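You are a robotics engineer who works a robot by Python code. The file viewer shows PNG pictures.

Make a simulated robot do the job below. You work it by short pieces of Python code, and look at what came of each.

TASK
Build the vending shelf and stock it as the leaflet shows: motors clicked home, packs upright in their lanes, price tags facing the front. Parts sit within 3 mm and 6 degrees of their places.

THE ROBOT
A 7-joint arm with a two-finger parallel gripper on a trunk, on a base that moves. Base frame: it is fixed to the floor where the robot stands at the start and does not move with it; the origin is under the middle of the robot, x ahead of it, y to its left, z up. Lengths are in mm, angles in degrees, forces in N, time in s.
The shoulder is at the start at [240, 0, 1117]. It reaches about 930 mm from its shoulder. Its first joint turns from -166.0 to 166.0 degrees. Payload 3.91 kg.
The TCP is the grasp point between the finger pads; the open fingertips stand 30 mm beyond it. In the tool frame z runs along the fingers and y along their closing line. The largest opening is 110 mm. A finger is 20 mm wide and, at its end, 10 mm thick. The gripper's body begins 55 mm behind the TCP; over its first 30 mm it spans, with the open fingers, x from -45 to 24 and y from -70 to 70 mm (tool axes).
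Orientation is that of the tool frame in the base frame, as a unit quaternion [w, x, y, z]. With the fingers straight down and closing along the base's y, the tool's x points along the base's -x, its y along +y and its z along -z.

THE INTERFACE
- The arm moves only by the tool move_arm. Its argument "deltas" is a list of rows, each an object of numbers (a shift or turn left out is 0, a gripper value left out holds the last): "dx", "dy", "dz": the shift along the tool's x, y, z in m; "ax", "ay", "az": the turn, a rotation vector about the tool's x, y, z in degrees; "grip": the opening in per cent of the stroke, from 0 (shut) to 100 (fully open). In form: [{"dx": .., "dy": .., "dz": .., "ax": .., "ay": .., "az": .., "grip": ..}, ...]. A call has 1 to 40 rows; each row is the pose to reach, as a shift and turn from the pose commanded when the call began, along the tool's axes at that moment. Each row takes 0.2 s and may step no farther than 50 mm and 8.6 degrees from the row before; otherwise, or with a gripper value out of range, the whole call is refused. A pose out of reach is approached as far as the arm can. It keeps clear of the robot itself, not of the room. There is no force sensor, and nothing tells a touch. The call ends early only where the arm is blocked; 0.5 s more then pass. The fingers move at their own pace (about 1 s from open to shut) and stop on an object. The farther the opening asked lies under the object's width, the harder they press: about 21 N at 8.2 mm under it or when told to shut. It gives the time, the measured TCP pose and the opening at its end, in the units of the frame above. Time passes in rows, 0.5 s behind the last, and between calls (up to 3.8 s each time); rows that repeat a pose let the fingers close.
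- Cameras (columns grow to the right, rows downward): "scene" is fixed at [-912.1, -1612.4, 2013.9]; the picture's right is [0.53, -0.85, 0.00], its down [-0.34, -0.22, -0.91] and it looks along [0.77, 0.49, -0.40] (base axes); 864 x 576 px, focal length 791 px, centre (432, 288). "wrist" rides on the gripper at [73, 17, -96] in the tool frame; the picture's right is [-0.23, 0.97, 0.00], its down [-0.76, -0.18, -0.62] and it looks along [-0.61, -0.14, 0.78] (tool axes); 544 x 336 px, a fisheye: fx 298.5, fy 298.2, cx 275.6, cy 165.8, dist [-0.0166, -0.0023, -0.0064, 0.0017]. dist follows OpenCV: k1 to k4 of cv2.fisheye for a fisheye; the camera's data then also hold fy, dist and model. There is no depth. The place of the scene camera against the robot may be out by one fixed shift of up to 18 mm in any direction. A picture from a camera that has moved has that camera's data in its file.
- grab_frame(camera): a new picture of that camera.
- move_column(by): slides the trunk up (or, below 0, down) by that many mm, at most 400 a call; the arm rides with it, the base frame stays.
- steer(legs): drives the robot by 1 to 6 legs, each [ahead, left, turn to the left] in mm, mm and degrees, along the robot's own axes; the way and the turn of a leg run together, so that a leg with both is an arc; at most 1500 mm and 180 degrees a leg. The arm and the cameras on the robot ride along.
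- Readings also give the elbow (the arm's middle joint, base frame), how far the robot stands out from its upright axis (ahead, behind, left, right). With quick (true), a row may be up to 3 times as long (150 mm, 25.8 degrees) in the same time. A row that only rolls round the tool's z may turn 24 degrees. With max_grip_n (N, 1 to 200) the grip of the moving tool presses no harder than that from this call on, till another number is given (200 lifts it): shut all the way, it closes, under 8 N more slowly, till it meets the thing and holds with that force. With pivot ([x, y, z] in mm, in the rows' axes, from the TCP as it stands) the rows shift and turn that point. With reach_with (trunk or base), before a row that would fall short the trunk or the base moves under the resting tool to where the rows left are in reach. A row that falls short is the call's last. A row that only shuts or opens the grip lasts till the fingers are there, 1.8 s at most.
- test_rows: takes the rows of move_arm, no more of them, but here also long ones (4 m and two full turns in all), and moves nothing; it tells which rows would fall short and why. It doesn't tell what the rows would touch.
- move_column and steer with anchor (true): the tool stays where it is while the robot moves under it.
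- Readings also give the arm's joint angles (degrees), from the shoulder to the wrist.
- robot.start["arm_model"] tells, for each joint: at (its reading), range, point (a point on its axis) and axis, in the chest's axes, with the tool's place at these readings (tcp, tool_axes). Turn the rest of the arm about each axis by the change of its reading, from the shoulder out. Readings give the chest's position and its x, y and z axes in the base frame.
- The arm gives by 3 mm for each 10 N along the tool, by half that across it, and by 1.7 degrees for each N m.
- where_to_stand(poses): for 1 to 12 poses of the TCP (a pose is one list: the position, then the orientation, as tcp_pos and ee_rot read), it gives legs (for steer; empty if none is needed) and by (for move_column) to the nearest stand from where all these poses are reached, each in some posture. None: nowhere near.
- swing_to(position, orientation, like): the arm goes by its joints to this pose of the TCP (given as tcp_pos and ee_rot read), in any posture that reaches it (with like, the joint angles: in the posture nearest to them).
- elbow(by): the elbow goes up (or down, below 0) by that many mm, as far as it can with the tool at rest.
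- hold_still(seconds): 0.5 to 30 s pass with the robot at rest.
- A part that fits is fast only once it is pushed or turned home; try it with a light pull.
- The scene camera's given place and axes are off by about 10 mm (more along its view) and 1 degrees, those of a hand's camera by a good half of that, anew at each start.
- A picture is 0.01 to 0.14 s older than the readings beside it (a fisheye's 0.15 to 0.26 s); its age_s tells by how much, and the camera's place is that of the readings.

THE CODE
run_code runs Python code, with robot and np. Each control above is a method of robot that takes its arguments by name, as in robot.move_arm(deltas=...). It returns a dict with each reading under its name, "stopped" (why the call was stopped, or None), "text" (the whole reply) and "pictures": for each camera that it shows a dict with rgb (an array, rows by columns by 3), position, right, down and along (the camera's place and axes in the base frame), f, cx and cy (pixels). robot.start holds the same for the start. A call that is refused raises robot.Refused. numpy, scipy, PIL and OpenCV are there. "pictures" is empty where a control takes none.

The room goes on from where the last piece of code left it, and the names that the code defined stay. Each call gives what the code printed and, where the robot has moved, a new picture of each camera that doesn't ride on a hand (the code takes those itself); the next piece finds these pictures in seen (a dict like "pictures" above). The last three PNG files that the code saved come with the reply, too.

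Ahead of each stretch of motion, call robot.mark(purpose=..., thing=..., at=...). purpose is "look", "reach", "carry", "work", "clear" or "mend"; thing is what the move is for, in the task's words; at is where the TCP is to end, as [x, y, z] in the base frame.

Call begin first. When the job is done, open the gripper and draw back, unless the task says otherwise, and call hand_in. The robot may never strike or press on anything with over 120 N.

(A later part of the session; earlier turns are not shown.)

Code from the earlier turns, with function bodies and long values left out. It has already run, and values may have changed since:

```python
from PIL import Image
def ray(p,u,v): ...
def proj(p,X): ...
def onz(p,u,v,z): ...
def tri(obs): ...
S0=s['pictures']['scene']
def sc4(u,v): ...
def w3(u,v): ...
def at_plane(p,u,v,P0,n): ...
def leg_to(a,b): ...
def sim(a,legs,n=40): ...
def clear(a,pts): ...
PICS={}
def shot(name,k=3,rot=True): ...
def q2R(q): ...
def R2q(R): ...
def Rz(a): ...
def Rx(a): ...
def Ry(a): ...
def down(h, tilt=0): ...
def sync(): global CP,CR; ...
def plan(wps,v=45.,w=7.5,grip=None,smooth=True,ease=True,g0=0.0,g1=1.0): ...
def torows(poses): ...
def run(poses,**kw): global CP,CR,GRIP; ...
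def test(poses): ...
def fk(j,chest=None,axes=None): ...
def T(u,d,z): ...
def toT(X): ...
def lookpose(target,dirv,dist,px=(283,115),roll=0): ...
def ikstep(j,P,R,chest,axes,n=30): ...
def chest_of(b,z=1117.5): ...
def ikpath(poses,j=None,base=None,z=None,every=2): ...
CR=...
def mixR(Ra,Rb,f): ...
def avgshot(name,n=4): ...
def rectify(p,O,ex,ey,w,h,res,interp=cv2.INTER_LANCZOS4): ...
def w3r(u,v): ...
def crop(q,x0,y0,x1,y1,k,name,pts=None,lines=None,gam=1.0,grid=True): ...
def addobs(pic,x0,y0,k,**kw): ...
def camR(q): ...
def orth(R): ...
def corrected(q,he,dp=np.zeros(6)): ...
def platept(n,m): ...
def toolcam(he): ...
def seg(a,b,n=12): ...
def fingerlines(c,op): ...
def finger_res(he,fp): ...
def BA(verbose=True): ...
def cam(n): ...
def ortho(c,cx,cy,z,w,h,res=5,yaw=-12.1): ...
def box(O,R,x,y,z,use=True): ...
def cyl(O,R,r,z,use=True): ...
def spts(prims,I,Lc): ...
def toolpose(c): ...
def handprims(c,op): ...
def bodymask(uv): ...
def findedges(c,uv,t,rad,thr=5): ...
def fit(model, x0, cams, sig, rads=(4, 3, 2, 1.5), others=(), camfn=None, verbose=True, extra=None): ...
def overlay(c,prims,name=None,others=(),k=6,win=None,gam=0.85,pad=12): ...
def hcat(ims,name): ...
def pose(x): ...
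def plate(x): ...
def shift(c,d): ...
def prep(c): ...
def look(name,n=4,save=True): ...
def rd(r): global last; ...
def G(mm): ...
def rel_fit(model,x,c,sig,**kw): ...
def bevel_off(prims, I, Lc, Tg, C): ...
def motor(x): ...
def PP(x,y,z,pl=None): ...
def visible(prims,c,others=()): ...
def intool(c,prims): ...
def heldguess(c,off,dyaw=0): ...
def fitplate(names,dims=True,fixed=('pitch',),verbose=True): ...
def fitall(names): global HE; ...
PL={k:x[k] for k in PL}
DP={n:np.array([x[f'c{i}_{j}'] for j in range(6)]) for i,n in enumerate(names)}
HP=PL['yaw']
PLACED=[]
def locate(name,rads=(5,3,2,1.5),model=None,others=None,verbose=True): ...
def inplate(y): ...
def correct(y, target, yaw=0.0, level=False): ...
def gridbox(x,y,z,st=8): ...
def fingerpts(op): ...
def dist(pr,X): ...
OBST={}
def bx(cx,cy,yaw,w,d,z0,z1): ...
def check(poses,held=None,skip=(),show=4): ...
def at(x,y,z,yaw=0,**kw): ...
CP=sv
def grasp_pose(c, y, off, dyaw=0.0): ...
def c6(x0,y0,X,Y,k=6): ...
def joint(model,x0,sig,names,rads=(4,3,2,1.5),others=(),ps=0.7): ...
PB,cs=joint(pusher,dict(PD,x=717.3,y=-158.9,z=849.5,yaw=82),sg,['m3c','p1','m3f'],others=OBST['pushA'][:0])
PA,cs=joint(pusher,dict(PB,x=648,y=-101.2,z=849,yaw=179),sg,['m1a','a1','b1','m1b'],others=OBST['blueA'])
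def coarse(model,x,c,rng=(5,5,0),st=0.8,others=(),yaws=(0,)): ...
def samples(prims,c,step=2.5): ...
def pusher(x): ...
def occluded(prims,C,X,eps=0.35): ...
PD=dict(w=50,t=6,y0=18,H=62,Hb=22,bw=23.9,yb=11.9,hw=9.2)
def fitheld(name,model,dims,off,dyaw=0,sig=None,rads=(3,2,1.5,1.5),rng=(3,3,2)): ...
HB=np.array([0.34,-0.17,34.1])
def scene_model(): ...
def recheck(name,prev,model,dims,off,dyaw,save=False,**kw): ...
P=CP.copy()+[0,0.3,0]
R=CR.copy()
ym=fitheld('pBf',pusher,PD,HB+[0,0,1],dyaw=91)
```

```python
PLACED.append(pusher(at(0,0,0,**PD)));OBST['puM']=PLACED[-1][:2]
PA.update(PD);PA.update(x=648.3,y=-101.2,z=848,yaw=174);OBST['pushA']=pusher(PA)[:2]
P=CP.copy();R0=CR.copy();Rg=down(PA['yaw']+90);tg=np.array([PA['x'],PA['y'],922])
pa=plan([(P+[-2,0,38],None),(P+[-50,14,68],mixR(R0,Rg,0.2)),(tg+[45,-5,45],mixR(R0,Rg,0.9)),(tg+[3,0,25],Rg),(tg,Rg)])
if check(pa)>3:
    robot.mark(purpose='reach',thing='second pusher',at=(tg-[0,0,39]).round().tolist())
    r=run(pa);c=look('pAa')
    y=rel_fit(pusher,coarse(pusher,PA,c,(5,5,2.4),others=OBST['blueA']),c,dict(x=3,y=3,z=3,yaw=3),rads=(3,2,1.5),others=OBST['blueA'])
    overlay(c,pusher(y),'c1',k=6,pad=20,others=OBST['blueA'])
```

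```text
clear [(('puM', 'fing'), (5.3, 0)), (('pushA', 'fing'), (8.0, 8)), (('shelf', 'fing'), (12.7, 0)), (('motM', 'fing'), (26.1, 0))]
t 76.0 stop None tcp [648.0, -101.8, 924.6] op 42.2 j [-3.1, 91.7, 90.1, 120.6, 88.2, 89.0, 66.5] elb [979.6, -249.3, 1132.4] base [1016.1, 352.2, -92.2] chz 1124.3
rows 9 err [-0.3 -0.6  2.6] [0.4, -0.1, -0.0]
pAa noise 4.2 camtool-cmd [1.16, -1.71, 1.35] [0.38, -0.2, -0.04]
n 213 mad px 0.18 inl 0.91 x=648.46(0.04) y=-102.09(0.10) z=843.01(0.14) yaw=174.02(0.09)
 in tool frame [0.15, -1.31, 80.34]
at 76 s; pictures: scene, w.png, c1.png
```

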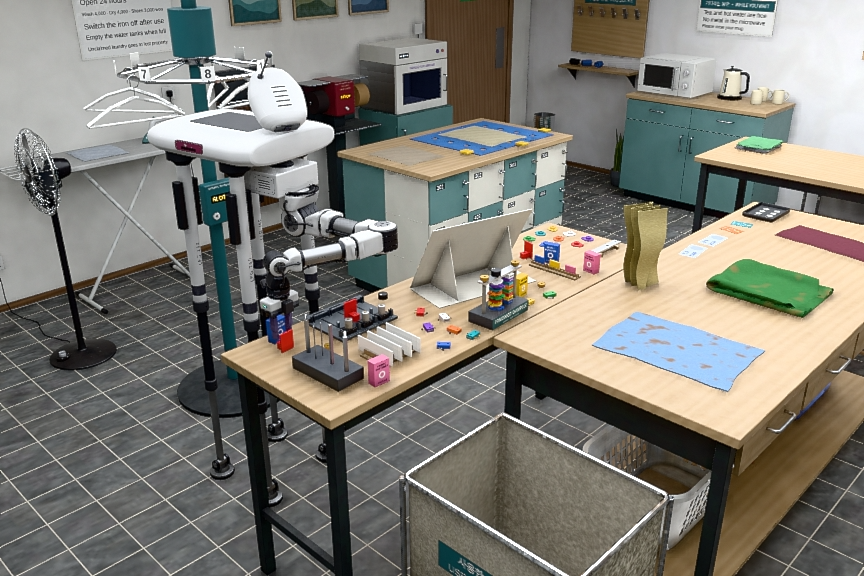

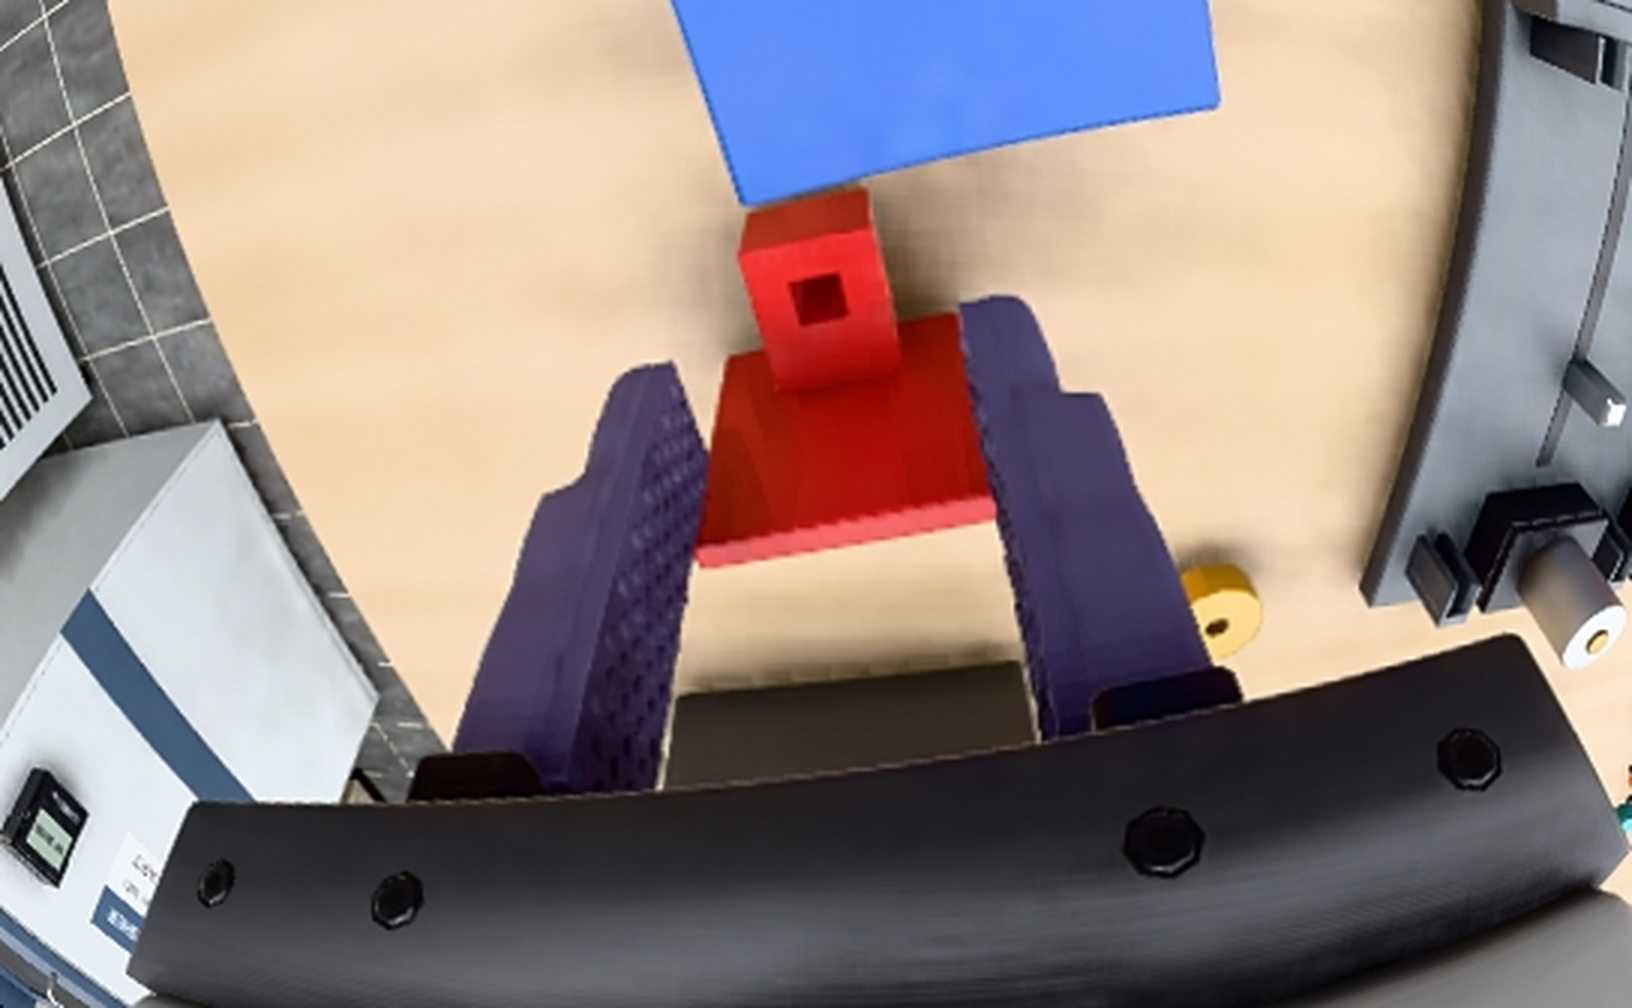

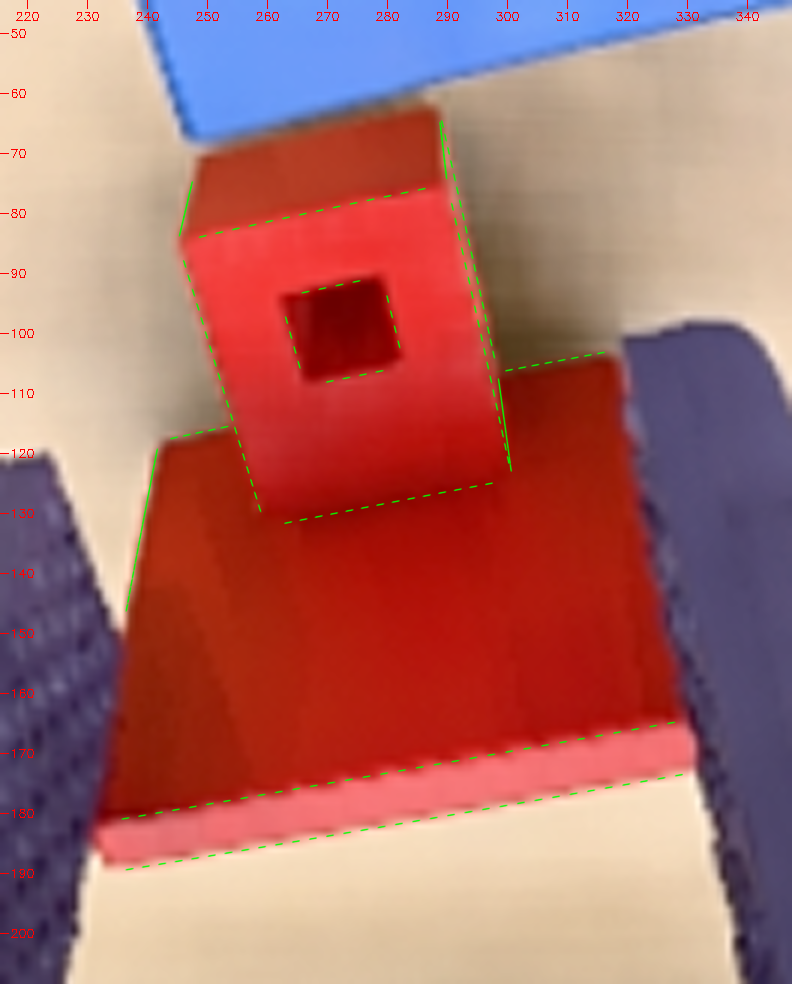

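```python
cB=locate('pBa',model=plate(PL)+sum(PLACED[:3],[]),others=pusher(PB),rads=(6,4,2,1.5))
cA=locate('pAa',model=scene_model(),others=[],rads=(6,4,2,1.5))
def baseonly(x):
    O,R=pose(PL);return [box(O,R,(-PL['W'],PL['W']),(-PL['db'],PL['drf']),(-x['th'],0))]
for cc in(cA,cB,prep(cam('b1')),prep(cam('l2'))): fit(baseonly,dict(th=11),[cc],dict(th=3),rads=(3,2,1.5))
def two(x):
    d={k:x[k] for k in PD}
    return pusher(dict(d,x=x['ax'],y=x['ay'],z=x['z'],yaw=x['ayaw']))+pusher(dict(d,x=x['bx'],y=x['by'],z=x['z'],yaw=x['byaw']))
x0=dict(PD,H=61,Hb=21,ax=648.5,ay=-101.5,ayaw=174,bx=717.3,by=-158.5,byaw=82.3,z=849)
sg2=dict(ax=2,ay=2,ayaw=2,bx=2,by=2,byaw=2,z=2,w=1,t=.5,y0=1,H=2,Hb=2,bw=.5,yb=.5,hw=.5)
xa,cs=joint(lambda x:two(x)[:3],x0,{k:v for k,v in sg2.items() if k[0]!='b' or k=='bw'},['pAa','a1','b1','p1','m1a','m1b'],others=OBST['blueA'],rads=(5,3,2,1.5),ps=0.5)
xb,cs=joint(lambda x:two(x)[3:],x0,{k:v for k,v in sg2.items() if k[0]!='a'},['pBa','m3c','m3f','p1'],rads=(5,3,2,1.5),ps=0.5)
```

```text
n 136 mad px 0.22 inl 0.97 c0=-1.85(0.32) c1=-0.09(0.43) c2=0.60(0.35) c3=-0.11(0.08) c4=-0.02(0.11) c5=0.03(0.09)
 tool-cmd [-4.02, -0.31, 0.02] [0.13, -0.41, 0.07]
n 95 mad px 0.23 inl 0.85 c0=-4.96(0.50) c1=2.71(0.36) c2=4.07(0.51) c3=0.02(0.10) c4=-0.10(0.11) c5=-0.06(0.10)
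 tool-cmd [-3.72, 1.06, 5.35] [0.4, -0.3, -0.1]
n 79 mad px 0.15 inl 0.95 th=8.16(0.07)
n 68 mad px 0.41 inl 0.75 th=8.37(0.09)
n 129 mad px 0.13 inl 0.98 th=8.96(0.14)
n 101 mad px 0.3 inl 0.82 th=13.14(0.13)
{'w': 49.53, 't': 5.84, 'y0': 18.35, 'H': 61.54, 'Hb': 21.73, 'bw': 23.56, 'yb': 11.72, 'hw': 9.16, 'ax': 648.37, 'ay': -100.62, 'ayaw': 174.07, 'z': 848.12}
{'w': 49.35, 't': 6.54, 'y0': 17.89, 'H': 60.93, 'Hb': 21.2, 'bw': 23.59, 'yb': 11.78, 'hw': 8.93, 'bx': 716.97, 'by': -157.85, 'byaw': 82.1, 'z': 848.92}
at 76 s; pictures: none, as the robot has not moved
```

```python
DP.pop('pAa');DP.pop('pBa')
PD=dict(w=49.5,t=6.0,y0=18.15,H=61.2,Hb=21.5,bw=23.6,yb=11.78,hw=9.05)
c=prep(cam('pAa'))
y=rel_fit(pusher,coarse(pusher,dict(PA,**PD),c,(3,3,3.3),0.6,others=OBST['blueA']),c,dict(x=3,y=3,z=3,yaw=3),rads=(3,2,1.5),others=OBST['blueA'])
tg,Rg=grasp_pose(c,y,(0,0,36),90)
pa=plan([(tg,Rg)],v=22);check(pa)
r=run(pa+[(tg,Rg,0)]);c=look('pAb',save=False)
ym=fitheld('pAb',pusher,PD,(0,0,35),dyaw=-90)
overlay(c,pusher(ym),'c1',k=6,pad=20)
```

```text
n 209 mad px 0.17 inl 0.92 x=648.61(0.04) y=-101.52(0.09) z=844.33(0.13) yaw=173.90(0.09)
 in tool frame [0.75, -1.21, 79.02]
clear [(('pushA', 'fing'), (8.0, 2)), (('blueA', 'body'), (15.8, 2)), (('pushA', 'body'), (24.0, 2)), (('blueA', 'fing'), (26.0, 2))]
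t 77.9 stop None tcp [647.6, -100.3, 880.0] op 22.9 j [-2.8, 88.9, 95.5, 120.4, 93.5, 85.7, 66.1] elb [975.5, -248.3, 1109.7] base [1016.1, 352.2, -92.2] chz 1124.3
rows 4 err [ 0.3 -0.3  1. ] [0.32, -0.02, 0.14]
pAb noise 5.9 camtool-cmd [1.1, -0.19, 0.85] [0.13, 0.01, 0.04]
n 6 mad px 0.11 inl 1.0 x=646.01(1.99) y=-100.32(1.19) z=843.22(1.61) yaw=174.29(0.95)
 in tool frame [-0.42, -2.39, 36.61]
 in plate [-265.9, 32.71, -17.87] [-173.66, -0.02, -0.13]
at 78 s; pictures: scene, c1.png
```

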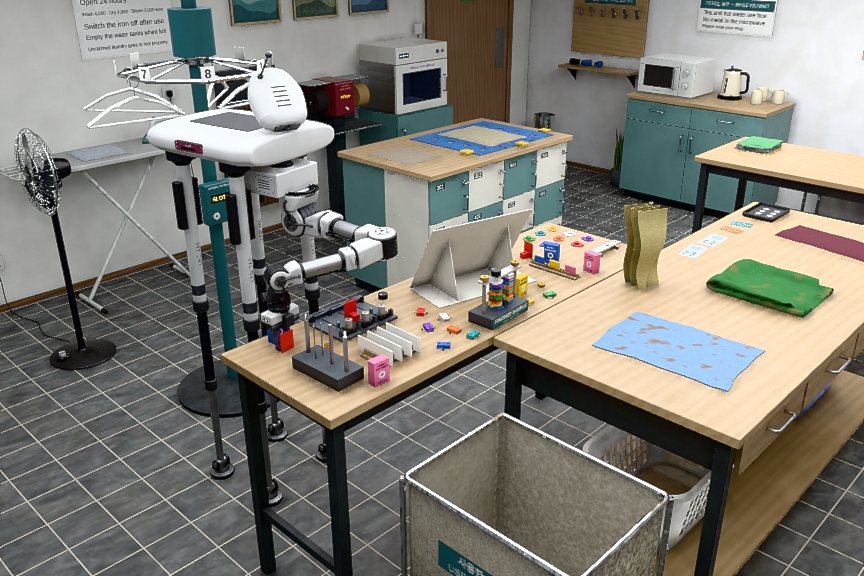

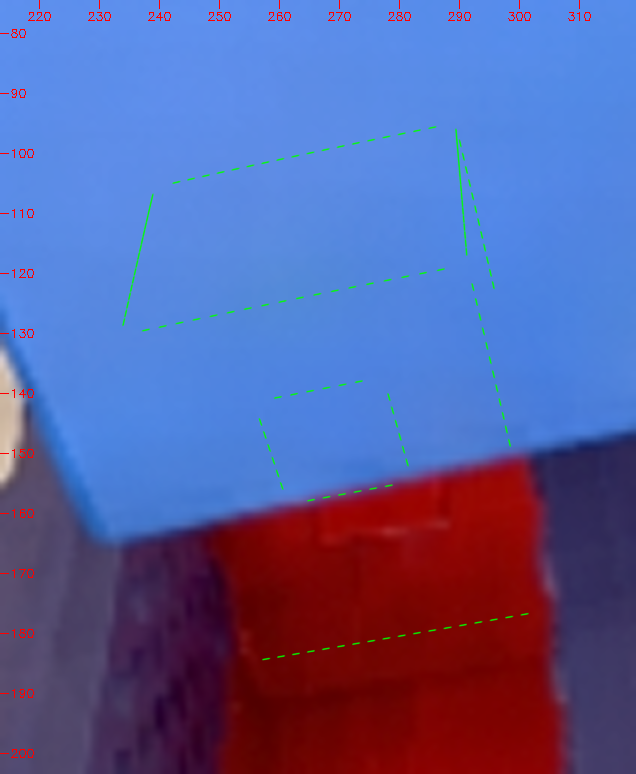

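```python
OBST.pop('pushA')
HA=np.array([0.5,-0.15,34.])
c=prep(cam('pAb'));held=intool(c,pusher(dict(PD,**heldguess(c,HA,-90))))
Rg=down(HP+90);tg=PP(-70,0,28)-Rg@HA+[-1,1,-1];R0=CR.copy();P=CP.copy()
h0=PA['yaw']+90-360;hh=lambda f:down(h0+f*(HP+90-h0))
pa=plan([(P+[2,-3,50],hh(0.02)),(P+[25,-15,88],hh(0.15)),(P+[85,-38,92],hh(0.5)),(tg+[-25,10,28],hh(0.9)),(tg+[-2,0,10],hh(0.99)),(tg,Rg)],w=8.3)
t=test(pa)
if check(pa,held[:2])>3 and 'every row' in t['text']:
    robot.mark(purpose='carry',thing='second pusher',at=(tg-[0,0,28]).round().tolist())
    r=run(pa);PICS['pAb']['held']=held;c,ym=recheck('pAc','pAb',pusher,PD,HA,-90,save=True)
    overlay(c,scene_model()+pusher(ym),'c1',k=3,win=(0,0,544,280))
```

```text
every row is in reach
clear [(('shelf', 'held'), (7.4, 22)), (('shelf', 'fing'), (13.4, 22)), (('puM', 'fing'), (21.0, 22)), (('puM', 'held'), (21.4, 22))]
t 83.0 stop None tcp [830.8, -172.5, 921.5] op 22.9 j [-37.9, 99.6, 93.6, 136.1, 85.7, 80.7, -87.5] elb [1186.6, -196.5, 1181.3] base [1016.0, 352.2, -92.2] chz 1123.9
rows 23 err [ 1.1 -0.8 -0.6] [0.07, -0.09, 0.12]
pAc noise 5.6 camtool-cmd [-1.17, -3.16, -1.08] [0.13, -0.13, 0.05]
n 1277 mad px 0.27 inl 0.87 c0=2.89(0.04) c1=0.66(0.05) c2=0.81(0.04) c3=-0.33(0.02) c4=-0.18(0.02) c5=-0.08(0.01)
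 tool-cmd [2.08, -3.04, -0.55] [-0.21, -0.31, -0.03]
n 108 mad px 0.19 inl 0.93 x=832.19(0.09) y=-174.25(0.13) z=889.60(0.25) yaw=-13.24(0.27)
 in tool frame [-0.62, -0.08, 31.93]
 in plate [-68.39, -0.72, 28.51] [-1.19, -0.34, -0.14]
at 83 s; pictures: scene, w.png, c1.png
```

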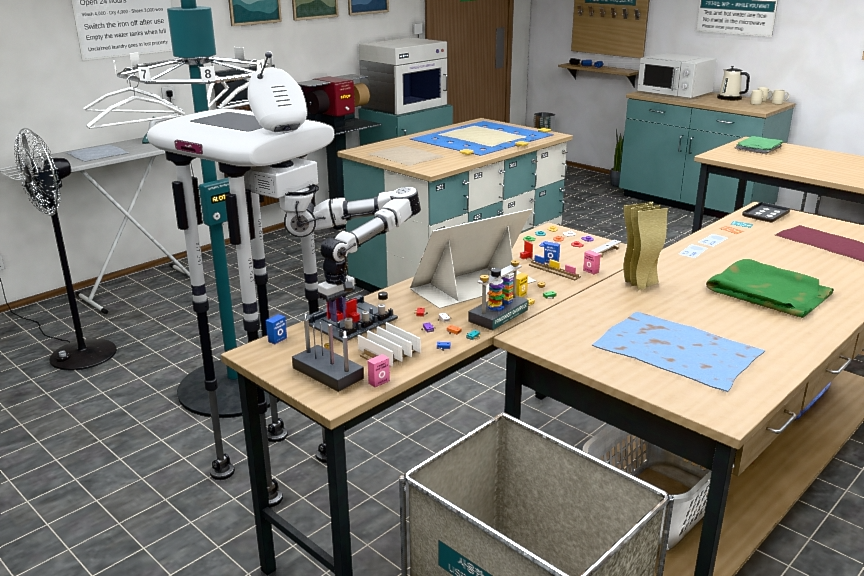

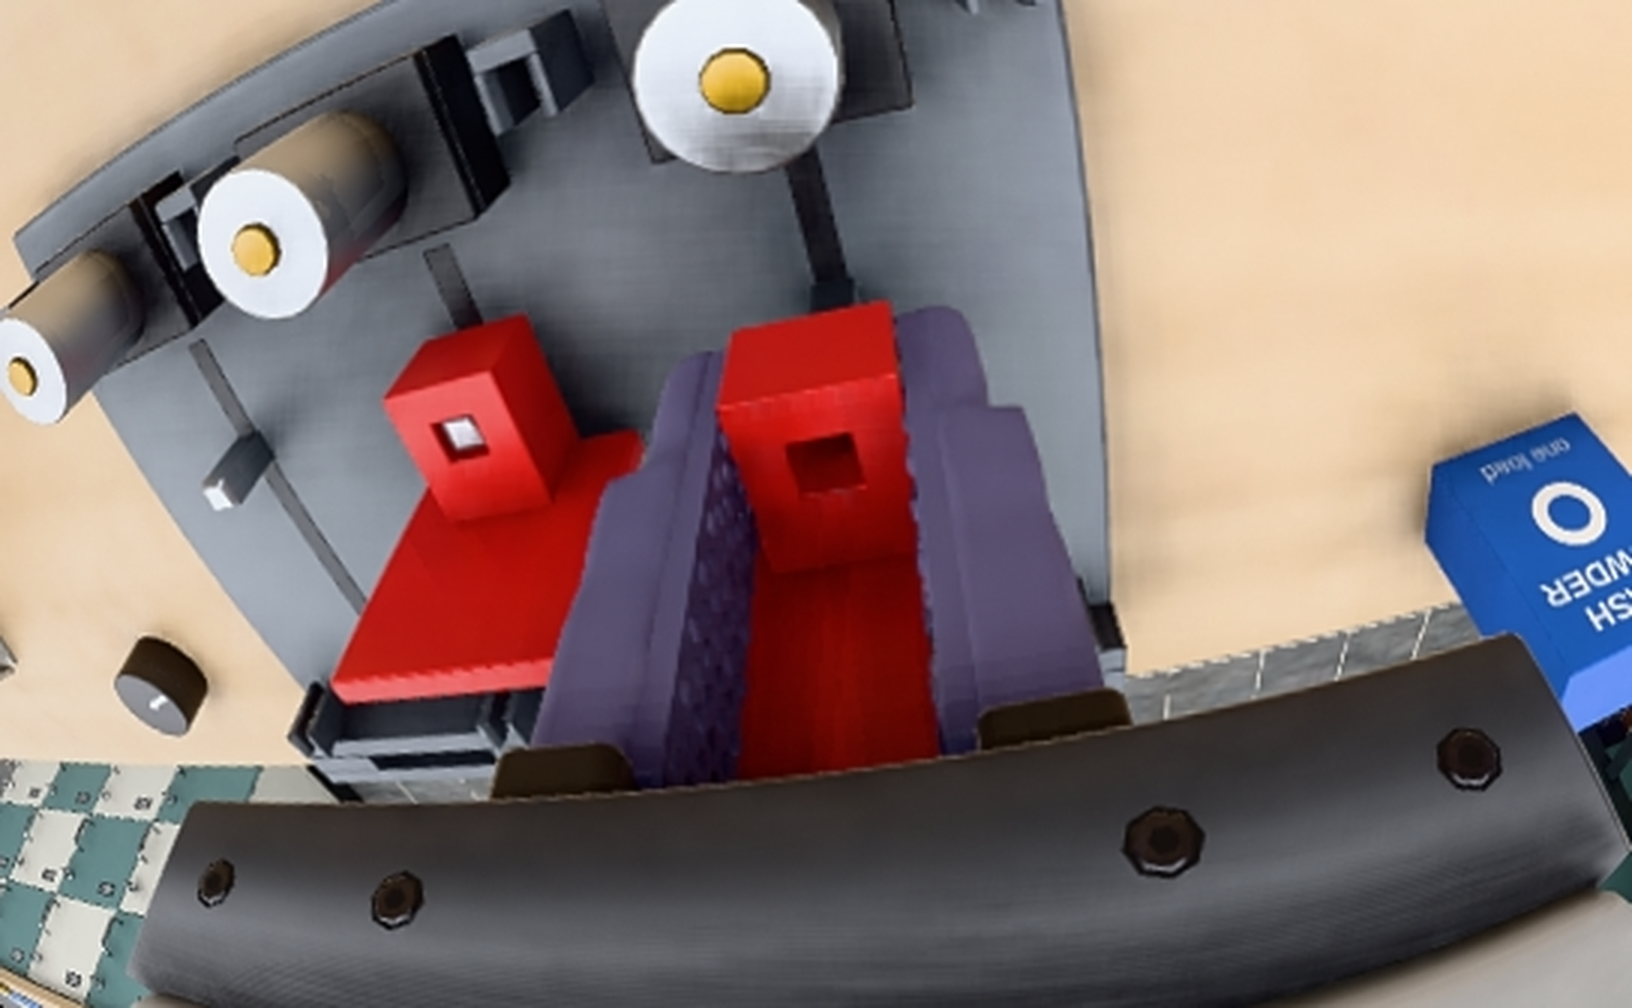

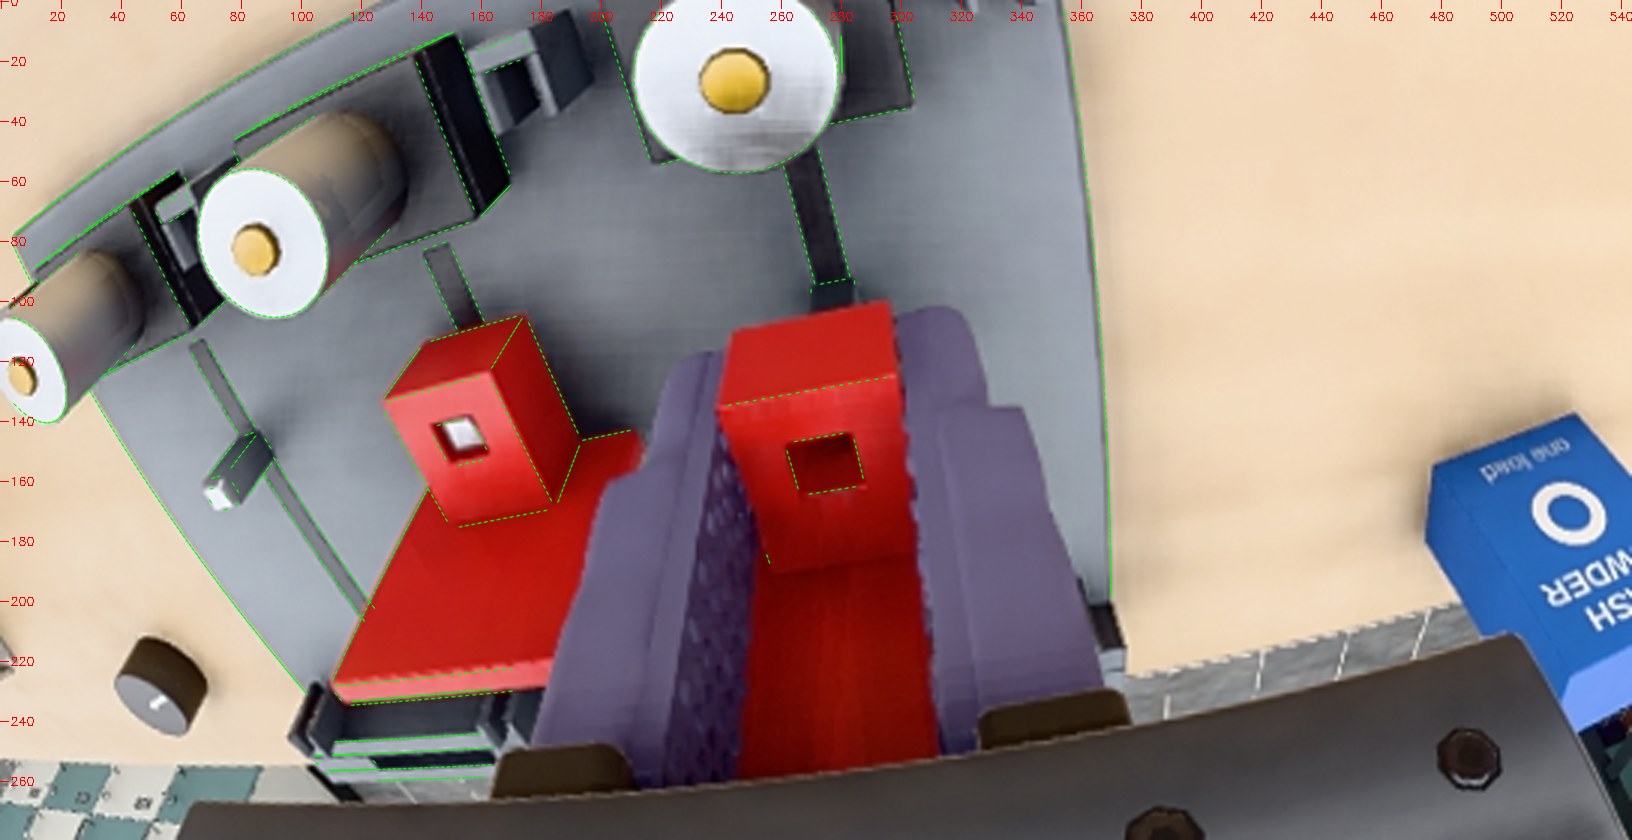

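```python
c2=dict(c);c2['held']=None
y2=fitheld('pAc',pusher,PD,(-0.6,0,32),dyaw=-91,sig=dict(x=2,y=2,z=0.7,yaw=1,Hb=.7,yb=.3,y0=.3,hw=.3))
overlay(c2,pusher(ym),'c1',k=10,pad=10)
```

```text
n 74 mad px 0.14 inl 0.99 x=832.65(0.19) y=-173.42(0.36) z=888.83(0.63) yaw=-12.36(0.34) Hb=21.05(0.18) yb=12.14(0.12) y0=18.08(0.25) hw=9.16(0.11)
 in tool frame [-1.53, -0.36, 32.7]
 in plate [-68.11, 0.18, 27.74] [-0.31, -0.35, -0.13]
at 83 s; pictures: c1.png
```

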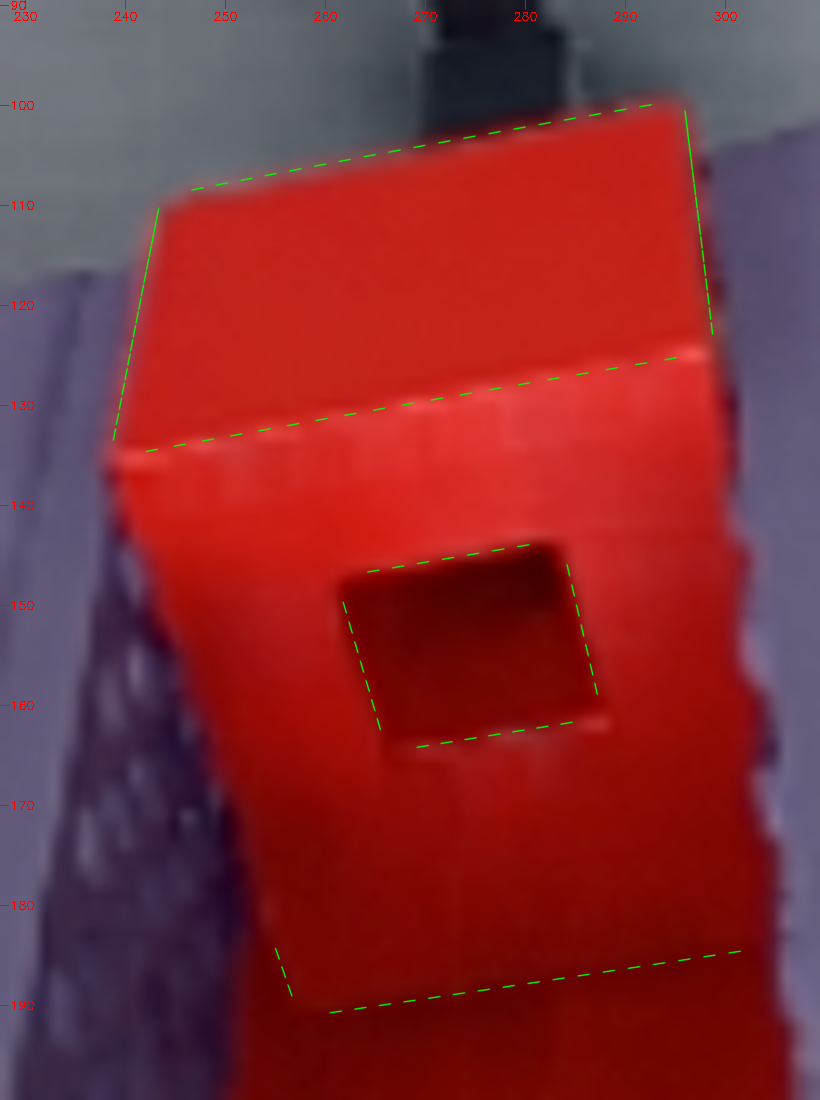

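```python
yy={k:(ym[k]+y2[k])/2 for k in ym}
P,R=correct(yy,(-70,0,12))
robot.mark(purpose='work',thing='second pusher',at=(P-[0,0,12]).round().tolist())
r=run([(P+[0,0,13],R,None),(P+[0,0,9],R,None),(P+[0,0,4.5],R,None),(P,R,None)])
HA=np.array([-1,-0.2,32.3])
c,ym=recheck('pAd','pAc',pusher,PD,HA,-90.7,rng=None)
```

```text
t 84.3 stop None tcp [827.5, -171.5, 905.7] op 22.9 j [-37.1, 98.6, 96.0, 136.0, 88.1, 79.6, -89.0] elb [1184.1, -199.6, 1175.1] base [1016.1, 352.2, -92.2] chz 1123.9
rows 4 err [-0.5 -0.4 -0.3] [0.16, -0.02, 0.18]
pAd noise 6.5 camtool-cmd [-1.3, -2.83, -0.68] [0.16, 0.0, -0.01]
n 1128 mad px 0.24 inl 0.86 c0=3.80(0.03) c1=-0.69(0.05) c2=0.58(0.04) c3=-0.03(0.03) c4=-0.11(0.01) c5=0.23(0.01)
 tool-cmd [2.39, -3.43, -0.08] [0.14, -0.11, 0.23]
n 73 mad px 0.19 inl 0.99 x=831.04(0.13) y=-173.41(0.19) z=873.10(0.38) yaw=-11.46(0.34)
 in tool frame [-1.13, -0.34, 32.79]
 in plate [-69.69, -0.14, 12.01] [0.59, -0.08, 0.16]
at 84 s; pictures: scene
```

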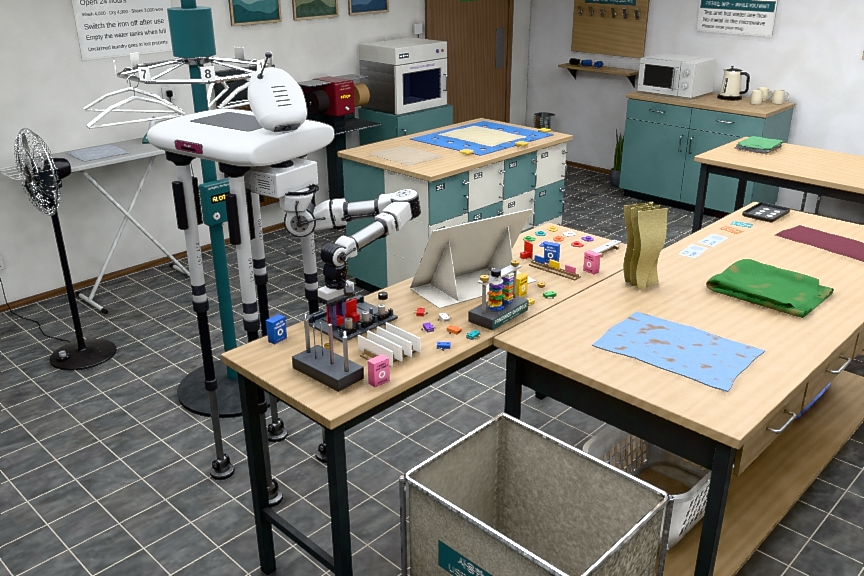

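```python
P=CP.copy();R=CR.copy()
r=run([(P-[0,0,d],R,None) for d in(5,10,14,18)])
c,ym=recheck('pAe','pAc',pusher,PD,HA,-90.4,rng=None)
r=run([(P-[0,0,d],R,None) for d in(13,9.5)])
c,ym=recheck('pAf','pAc',pusher,PD,HA,-90.4,rng=None)
```

```text
t 85.4 stop None tcp [826.9, -170.3, 892.9] op 22.9 j [-36.7, 97.8, 98.2, 135.9, 90.5, 78.7, -89.5] elb [1180.6, -203.8, 1169.2] base [1016.1, 352.3, -92.2] chz 1124.4
rows 4 err [-1.1  0.8  4.9] [-0.23, 0.1, 0.18]
pAe noise 7.3 camtool-cmd [-0.83, -3.03, 4.69] [-0.23, -0.05, -0.09]
n 1068 mad px 0.28 inl 0.77 c0=3.25(0.03) c1=-0.83(0.05) c2=1.40(0.04) c3=0.42(0.03) c4=0.24(0.01) c5=0.33(0.01)
 tool-cmd [1.69, -3.05, 6.44] [0.19, 0.19, 0.24]
n 63 mad px 0.22 inl 0.94 x=830.21(0.13) y=-172.86(0.22) z=861.45(0.42) yaw=-11.31(0.40)
 in tool frame [-1.27, -0.36, 32.95]
 in plate [-70.61, 0.22, 0.36] [0.74, 0.23, 0.15]
t 86.1 stop None tcp [827.0, -171.3, 897.0] op 22.9 j [-36.8, 98.1, 97.5, 135.9, 89.6, 79.0, -89.3] elb [1182.0, -204.3, 1170.3] base [1016.0, 352.2, -92.2] chz 1125.1
rows 2 err [-1.  -0.2  0.5] [0.0, 0.0, 0.11]
pAf noise 4.0 camtool-cmd [-1.33, -3.97, 0.11] [0.21, -0.08, -0.04]
n 1078 mad px 0.3 inl 0.77 c0=3.56(0.03) c1=0.39(0.05) c2=0.19(0.04) c3=0.16(0.03) c4=0.26(0.01) c5=0.27(0.01)
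 tool-cmd [1.54, -3.2, 0.35] [0.37, 0.18, 0.23]
n 70 mad px 0.18 inl 0.99 x=830.00(0.12) y=-172.94(0.20) z=863.93(0.38) yaw=-11.65(0.37)
 in tool frame [-1.22, -0.31, 32.88]
 in plate [-70.8, 0.1, 2.85] [0.4, 0.25, 0.32]
at 86 s; pictures: scene
```

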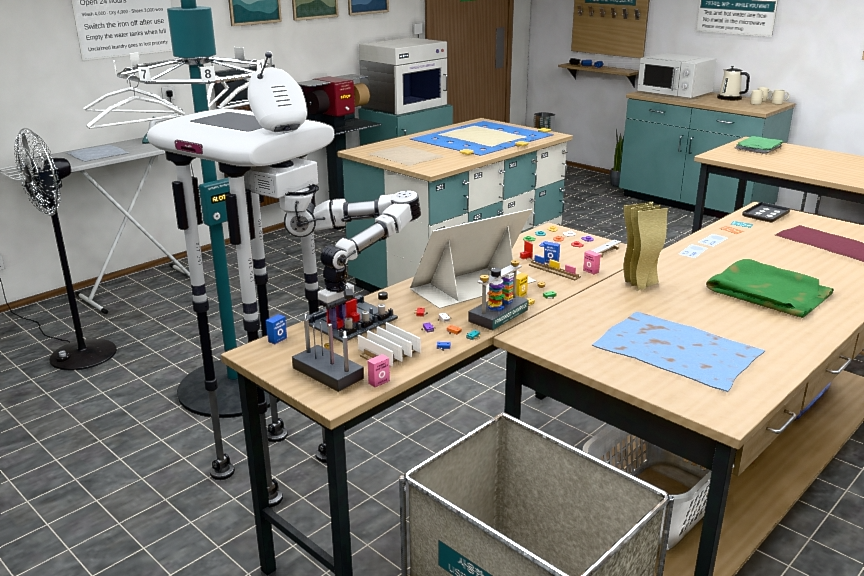

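```python
P=CP.copy()+[0.3,0,0];R=CR.copy()
r=run([(P-[0,0,4.2],R,None)])
robot.mark(purpose='clear',thing='second pusher',at=CP.round().tolist())
r=run([(CP.copy(),CR.copy(),G(42))])
PLACED.append(pusher(at(-70,0,0,**PD)));OBST['puR']=PLACED[-1][:2];PLACED[3]=pusher(at(0,0,0,**PD))
# far end of the table, from the leaflet picture and the scene camera
cl=cam('l1')
for n,(a,b) in dict(red=((1272,250),(45,657)),blue=((1368,255),(103,530)),tag=((1320,305),(203,612))).items():
    print(n,tri([(S0,*sc4(*a)),(cl,*w3r(*b))]))
for n,(uv,z) in dict(redtopL=((3,680),909),redtopR=((70,640),909),redhole=((80,742),869),blueTop=((102,530),922),yel1=((95,782),922),yel2=((72,832),922),yelb=((125,948),848),yelb2=((28,928),848),yelb3=((140,905),848),rack1=((158,700),852),rack2=((213,716),852)).items():
    X=onz(cl,*w3r(*uv),z);print(n,X,toT(X))
crop(np.rot90(PICS['l1']['rgb'],2).copy(),0,140,120,336,7,'c1')
Image.fromarray(seen['scene']['rgb']).crop((470,215,640,335)).resize((1700,1200),Image.LANCZOS).save('c2.png')
```

```text
t 86.6 stop None tcp [828.2, -172.1, 891.9] op 22.9 j [-36.8, 97.9, 98.1, 136.0, 90.2, 78.7, -89.4] elb [1180.0, -201.5, 1170.0] base [1016.0, 352.2, -92.2] chz 1125.3
rows 1 err [-0.1 -1.  -0.4] [0.0, 0.0, 0.02]
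t 87.3 stop None tcp [827.7, -170.4, 893.1] op 42.1 j [-36.7, 97.9, 98.1, 136.1, 90.3, 78.7, -89.6] elb [1181.0, -205.4, 1170.5] base [1016.1, 352.3, -92.2] chz 1125.3
rows 1 err [-0.6  0.7  0.8] [0.0, 0.0, 0.02]
red (array([1699.9, -395.2,  936.1]), [7.8296642367104825, 7.829664236710952])
blue (array([1704.8, -492.7,  947.3]), [9.257918682631276, 9.257918682631457])
tag (array([1641.4, -473.8,  914.7]), [8.619695204043685, 8.619695204043829])
redtopL [1730.  -396.8  909. ] [1277.4  172.2  909. ]
redtopR [1704.1 -434.   909. ] [1259.1  213.7  909. ]
redhole [1697.7 -405.2  869. ] [1247.3  186.7  869. ]
blueTop [1716.4 -519.7  922. ] [1287.9  295.4  922. ]
yel1 [1648.1 -329.5  922. ] [1183.9  122.1  922. ]
yel2 [1650.3 -302.1  922. ] [1180.6   94.8  922. ]
yelb [1650.7 -303.   848. ] [1181.3   95.6  848. ]
yelb2 [1702.9 -303.1  848. ] [1232.4   85.5  848. ]
yelb3 [1648.2 -327.6  848. ] [1183.5  120.3  848. ]
rack1 [1672.  -463.7  852. ] [1233.4  249.1  852. ]
rack2 [1635.8 -455.4  852. ] [1196.3  248.1  852. ]
at 87 s; pictures: scene, c1.png, c2.png
```

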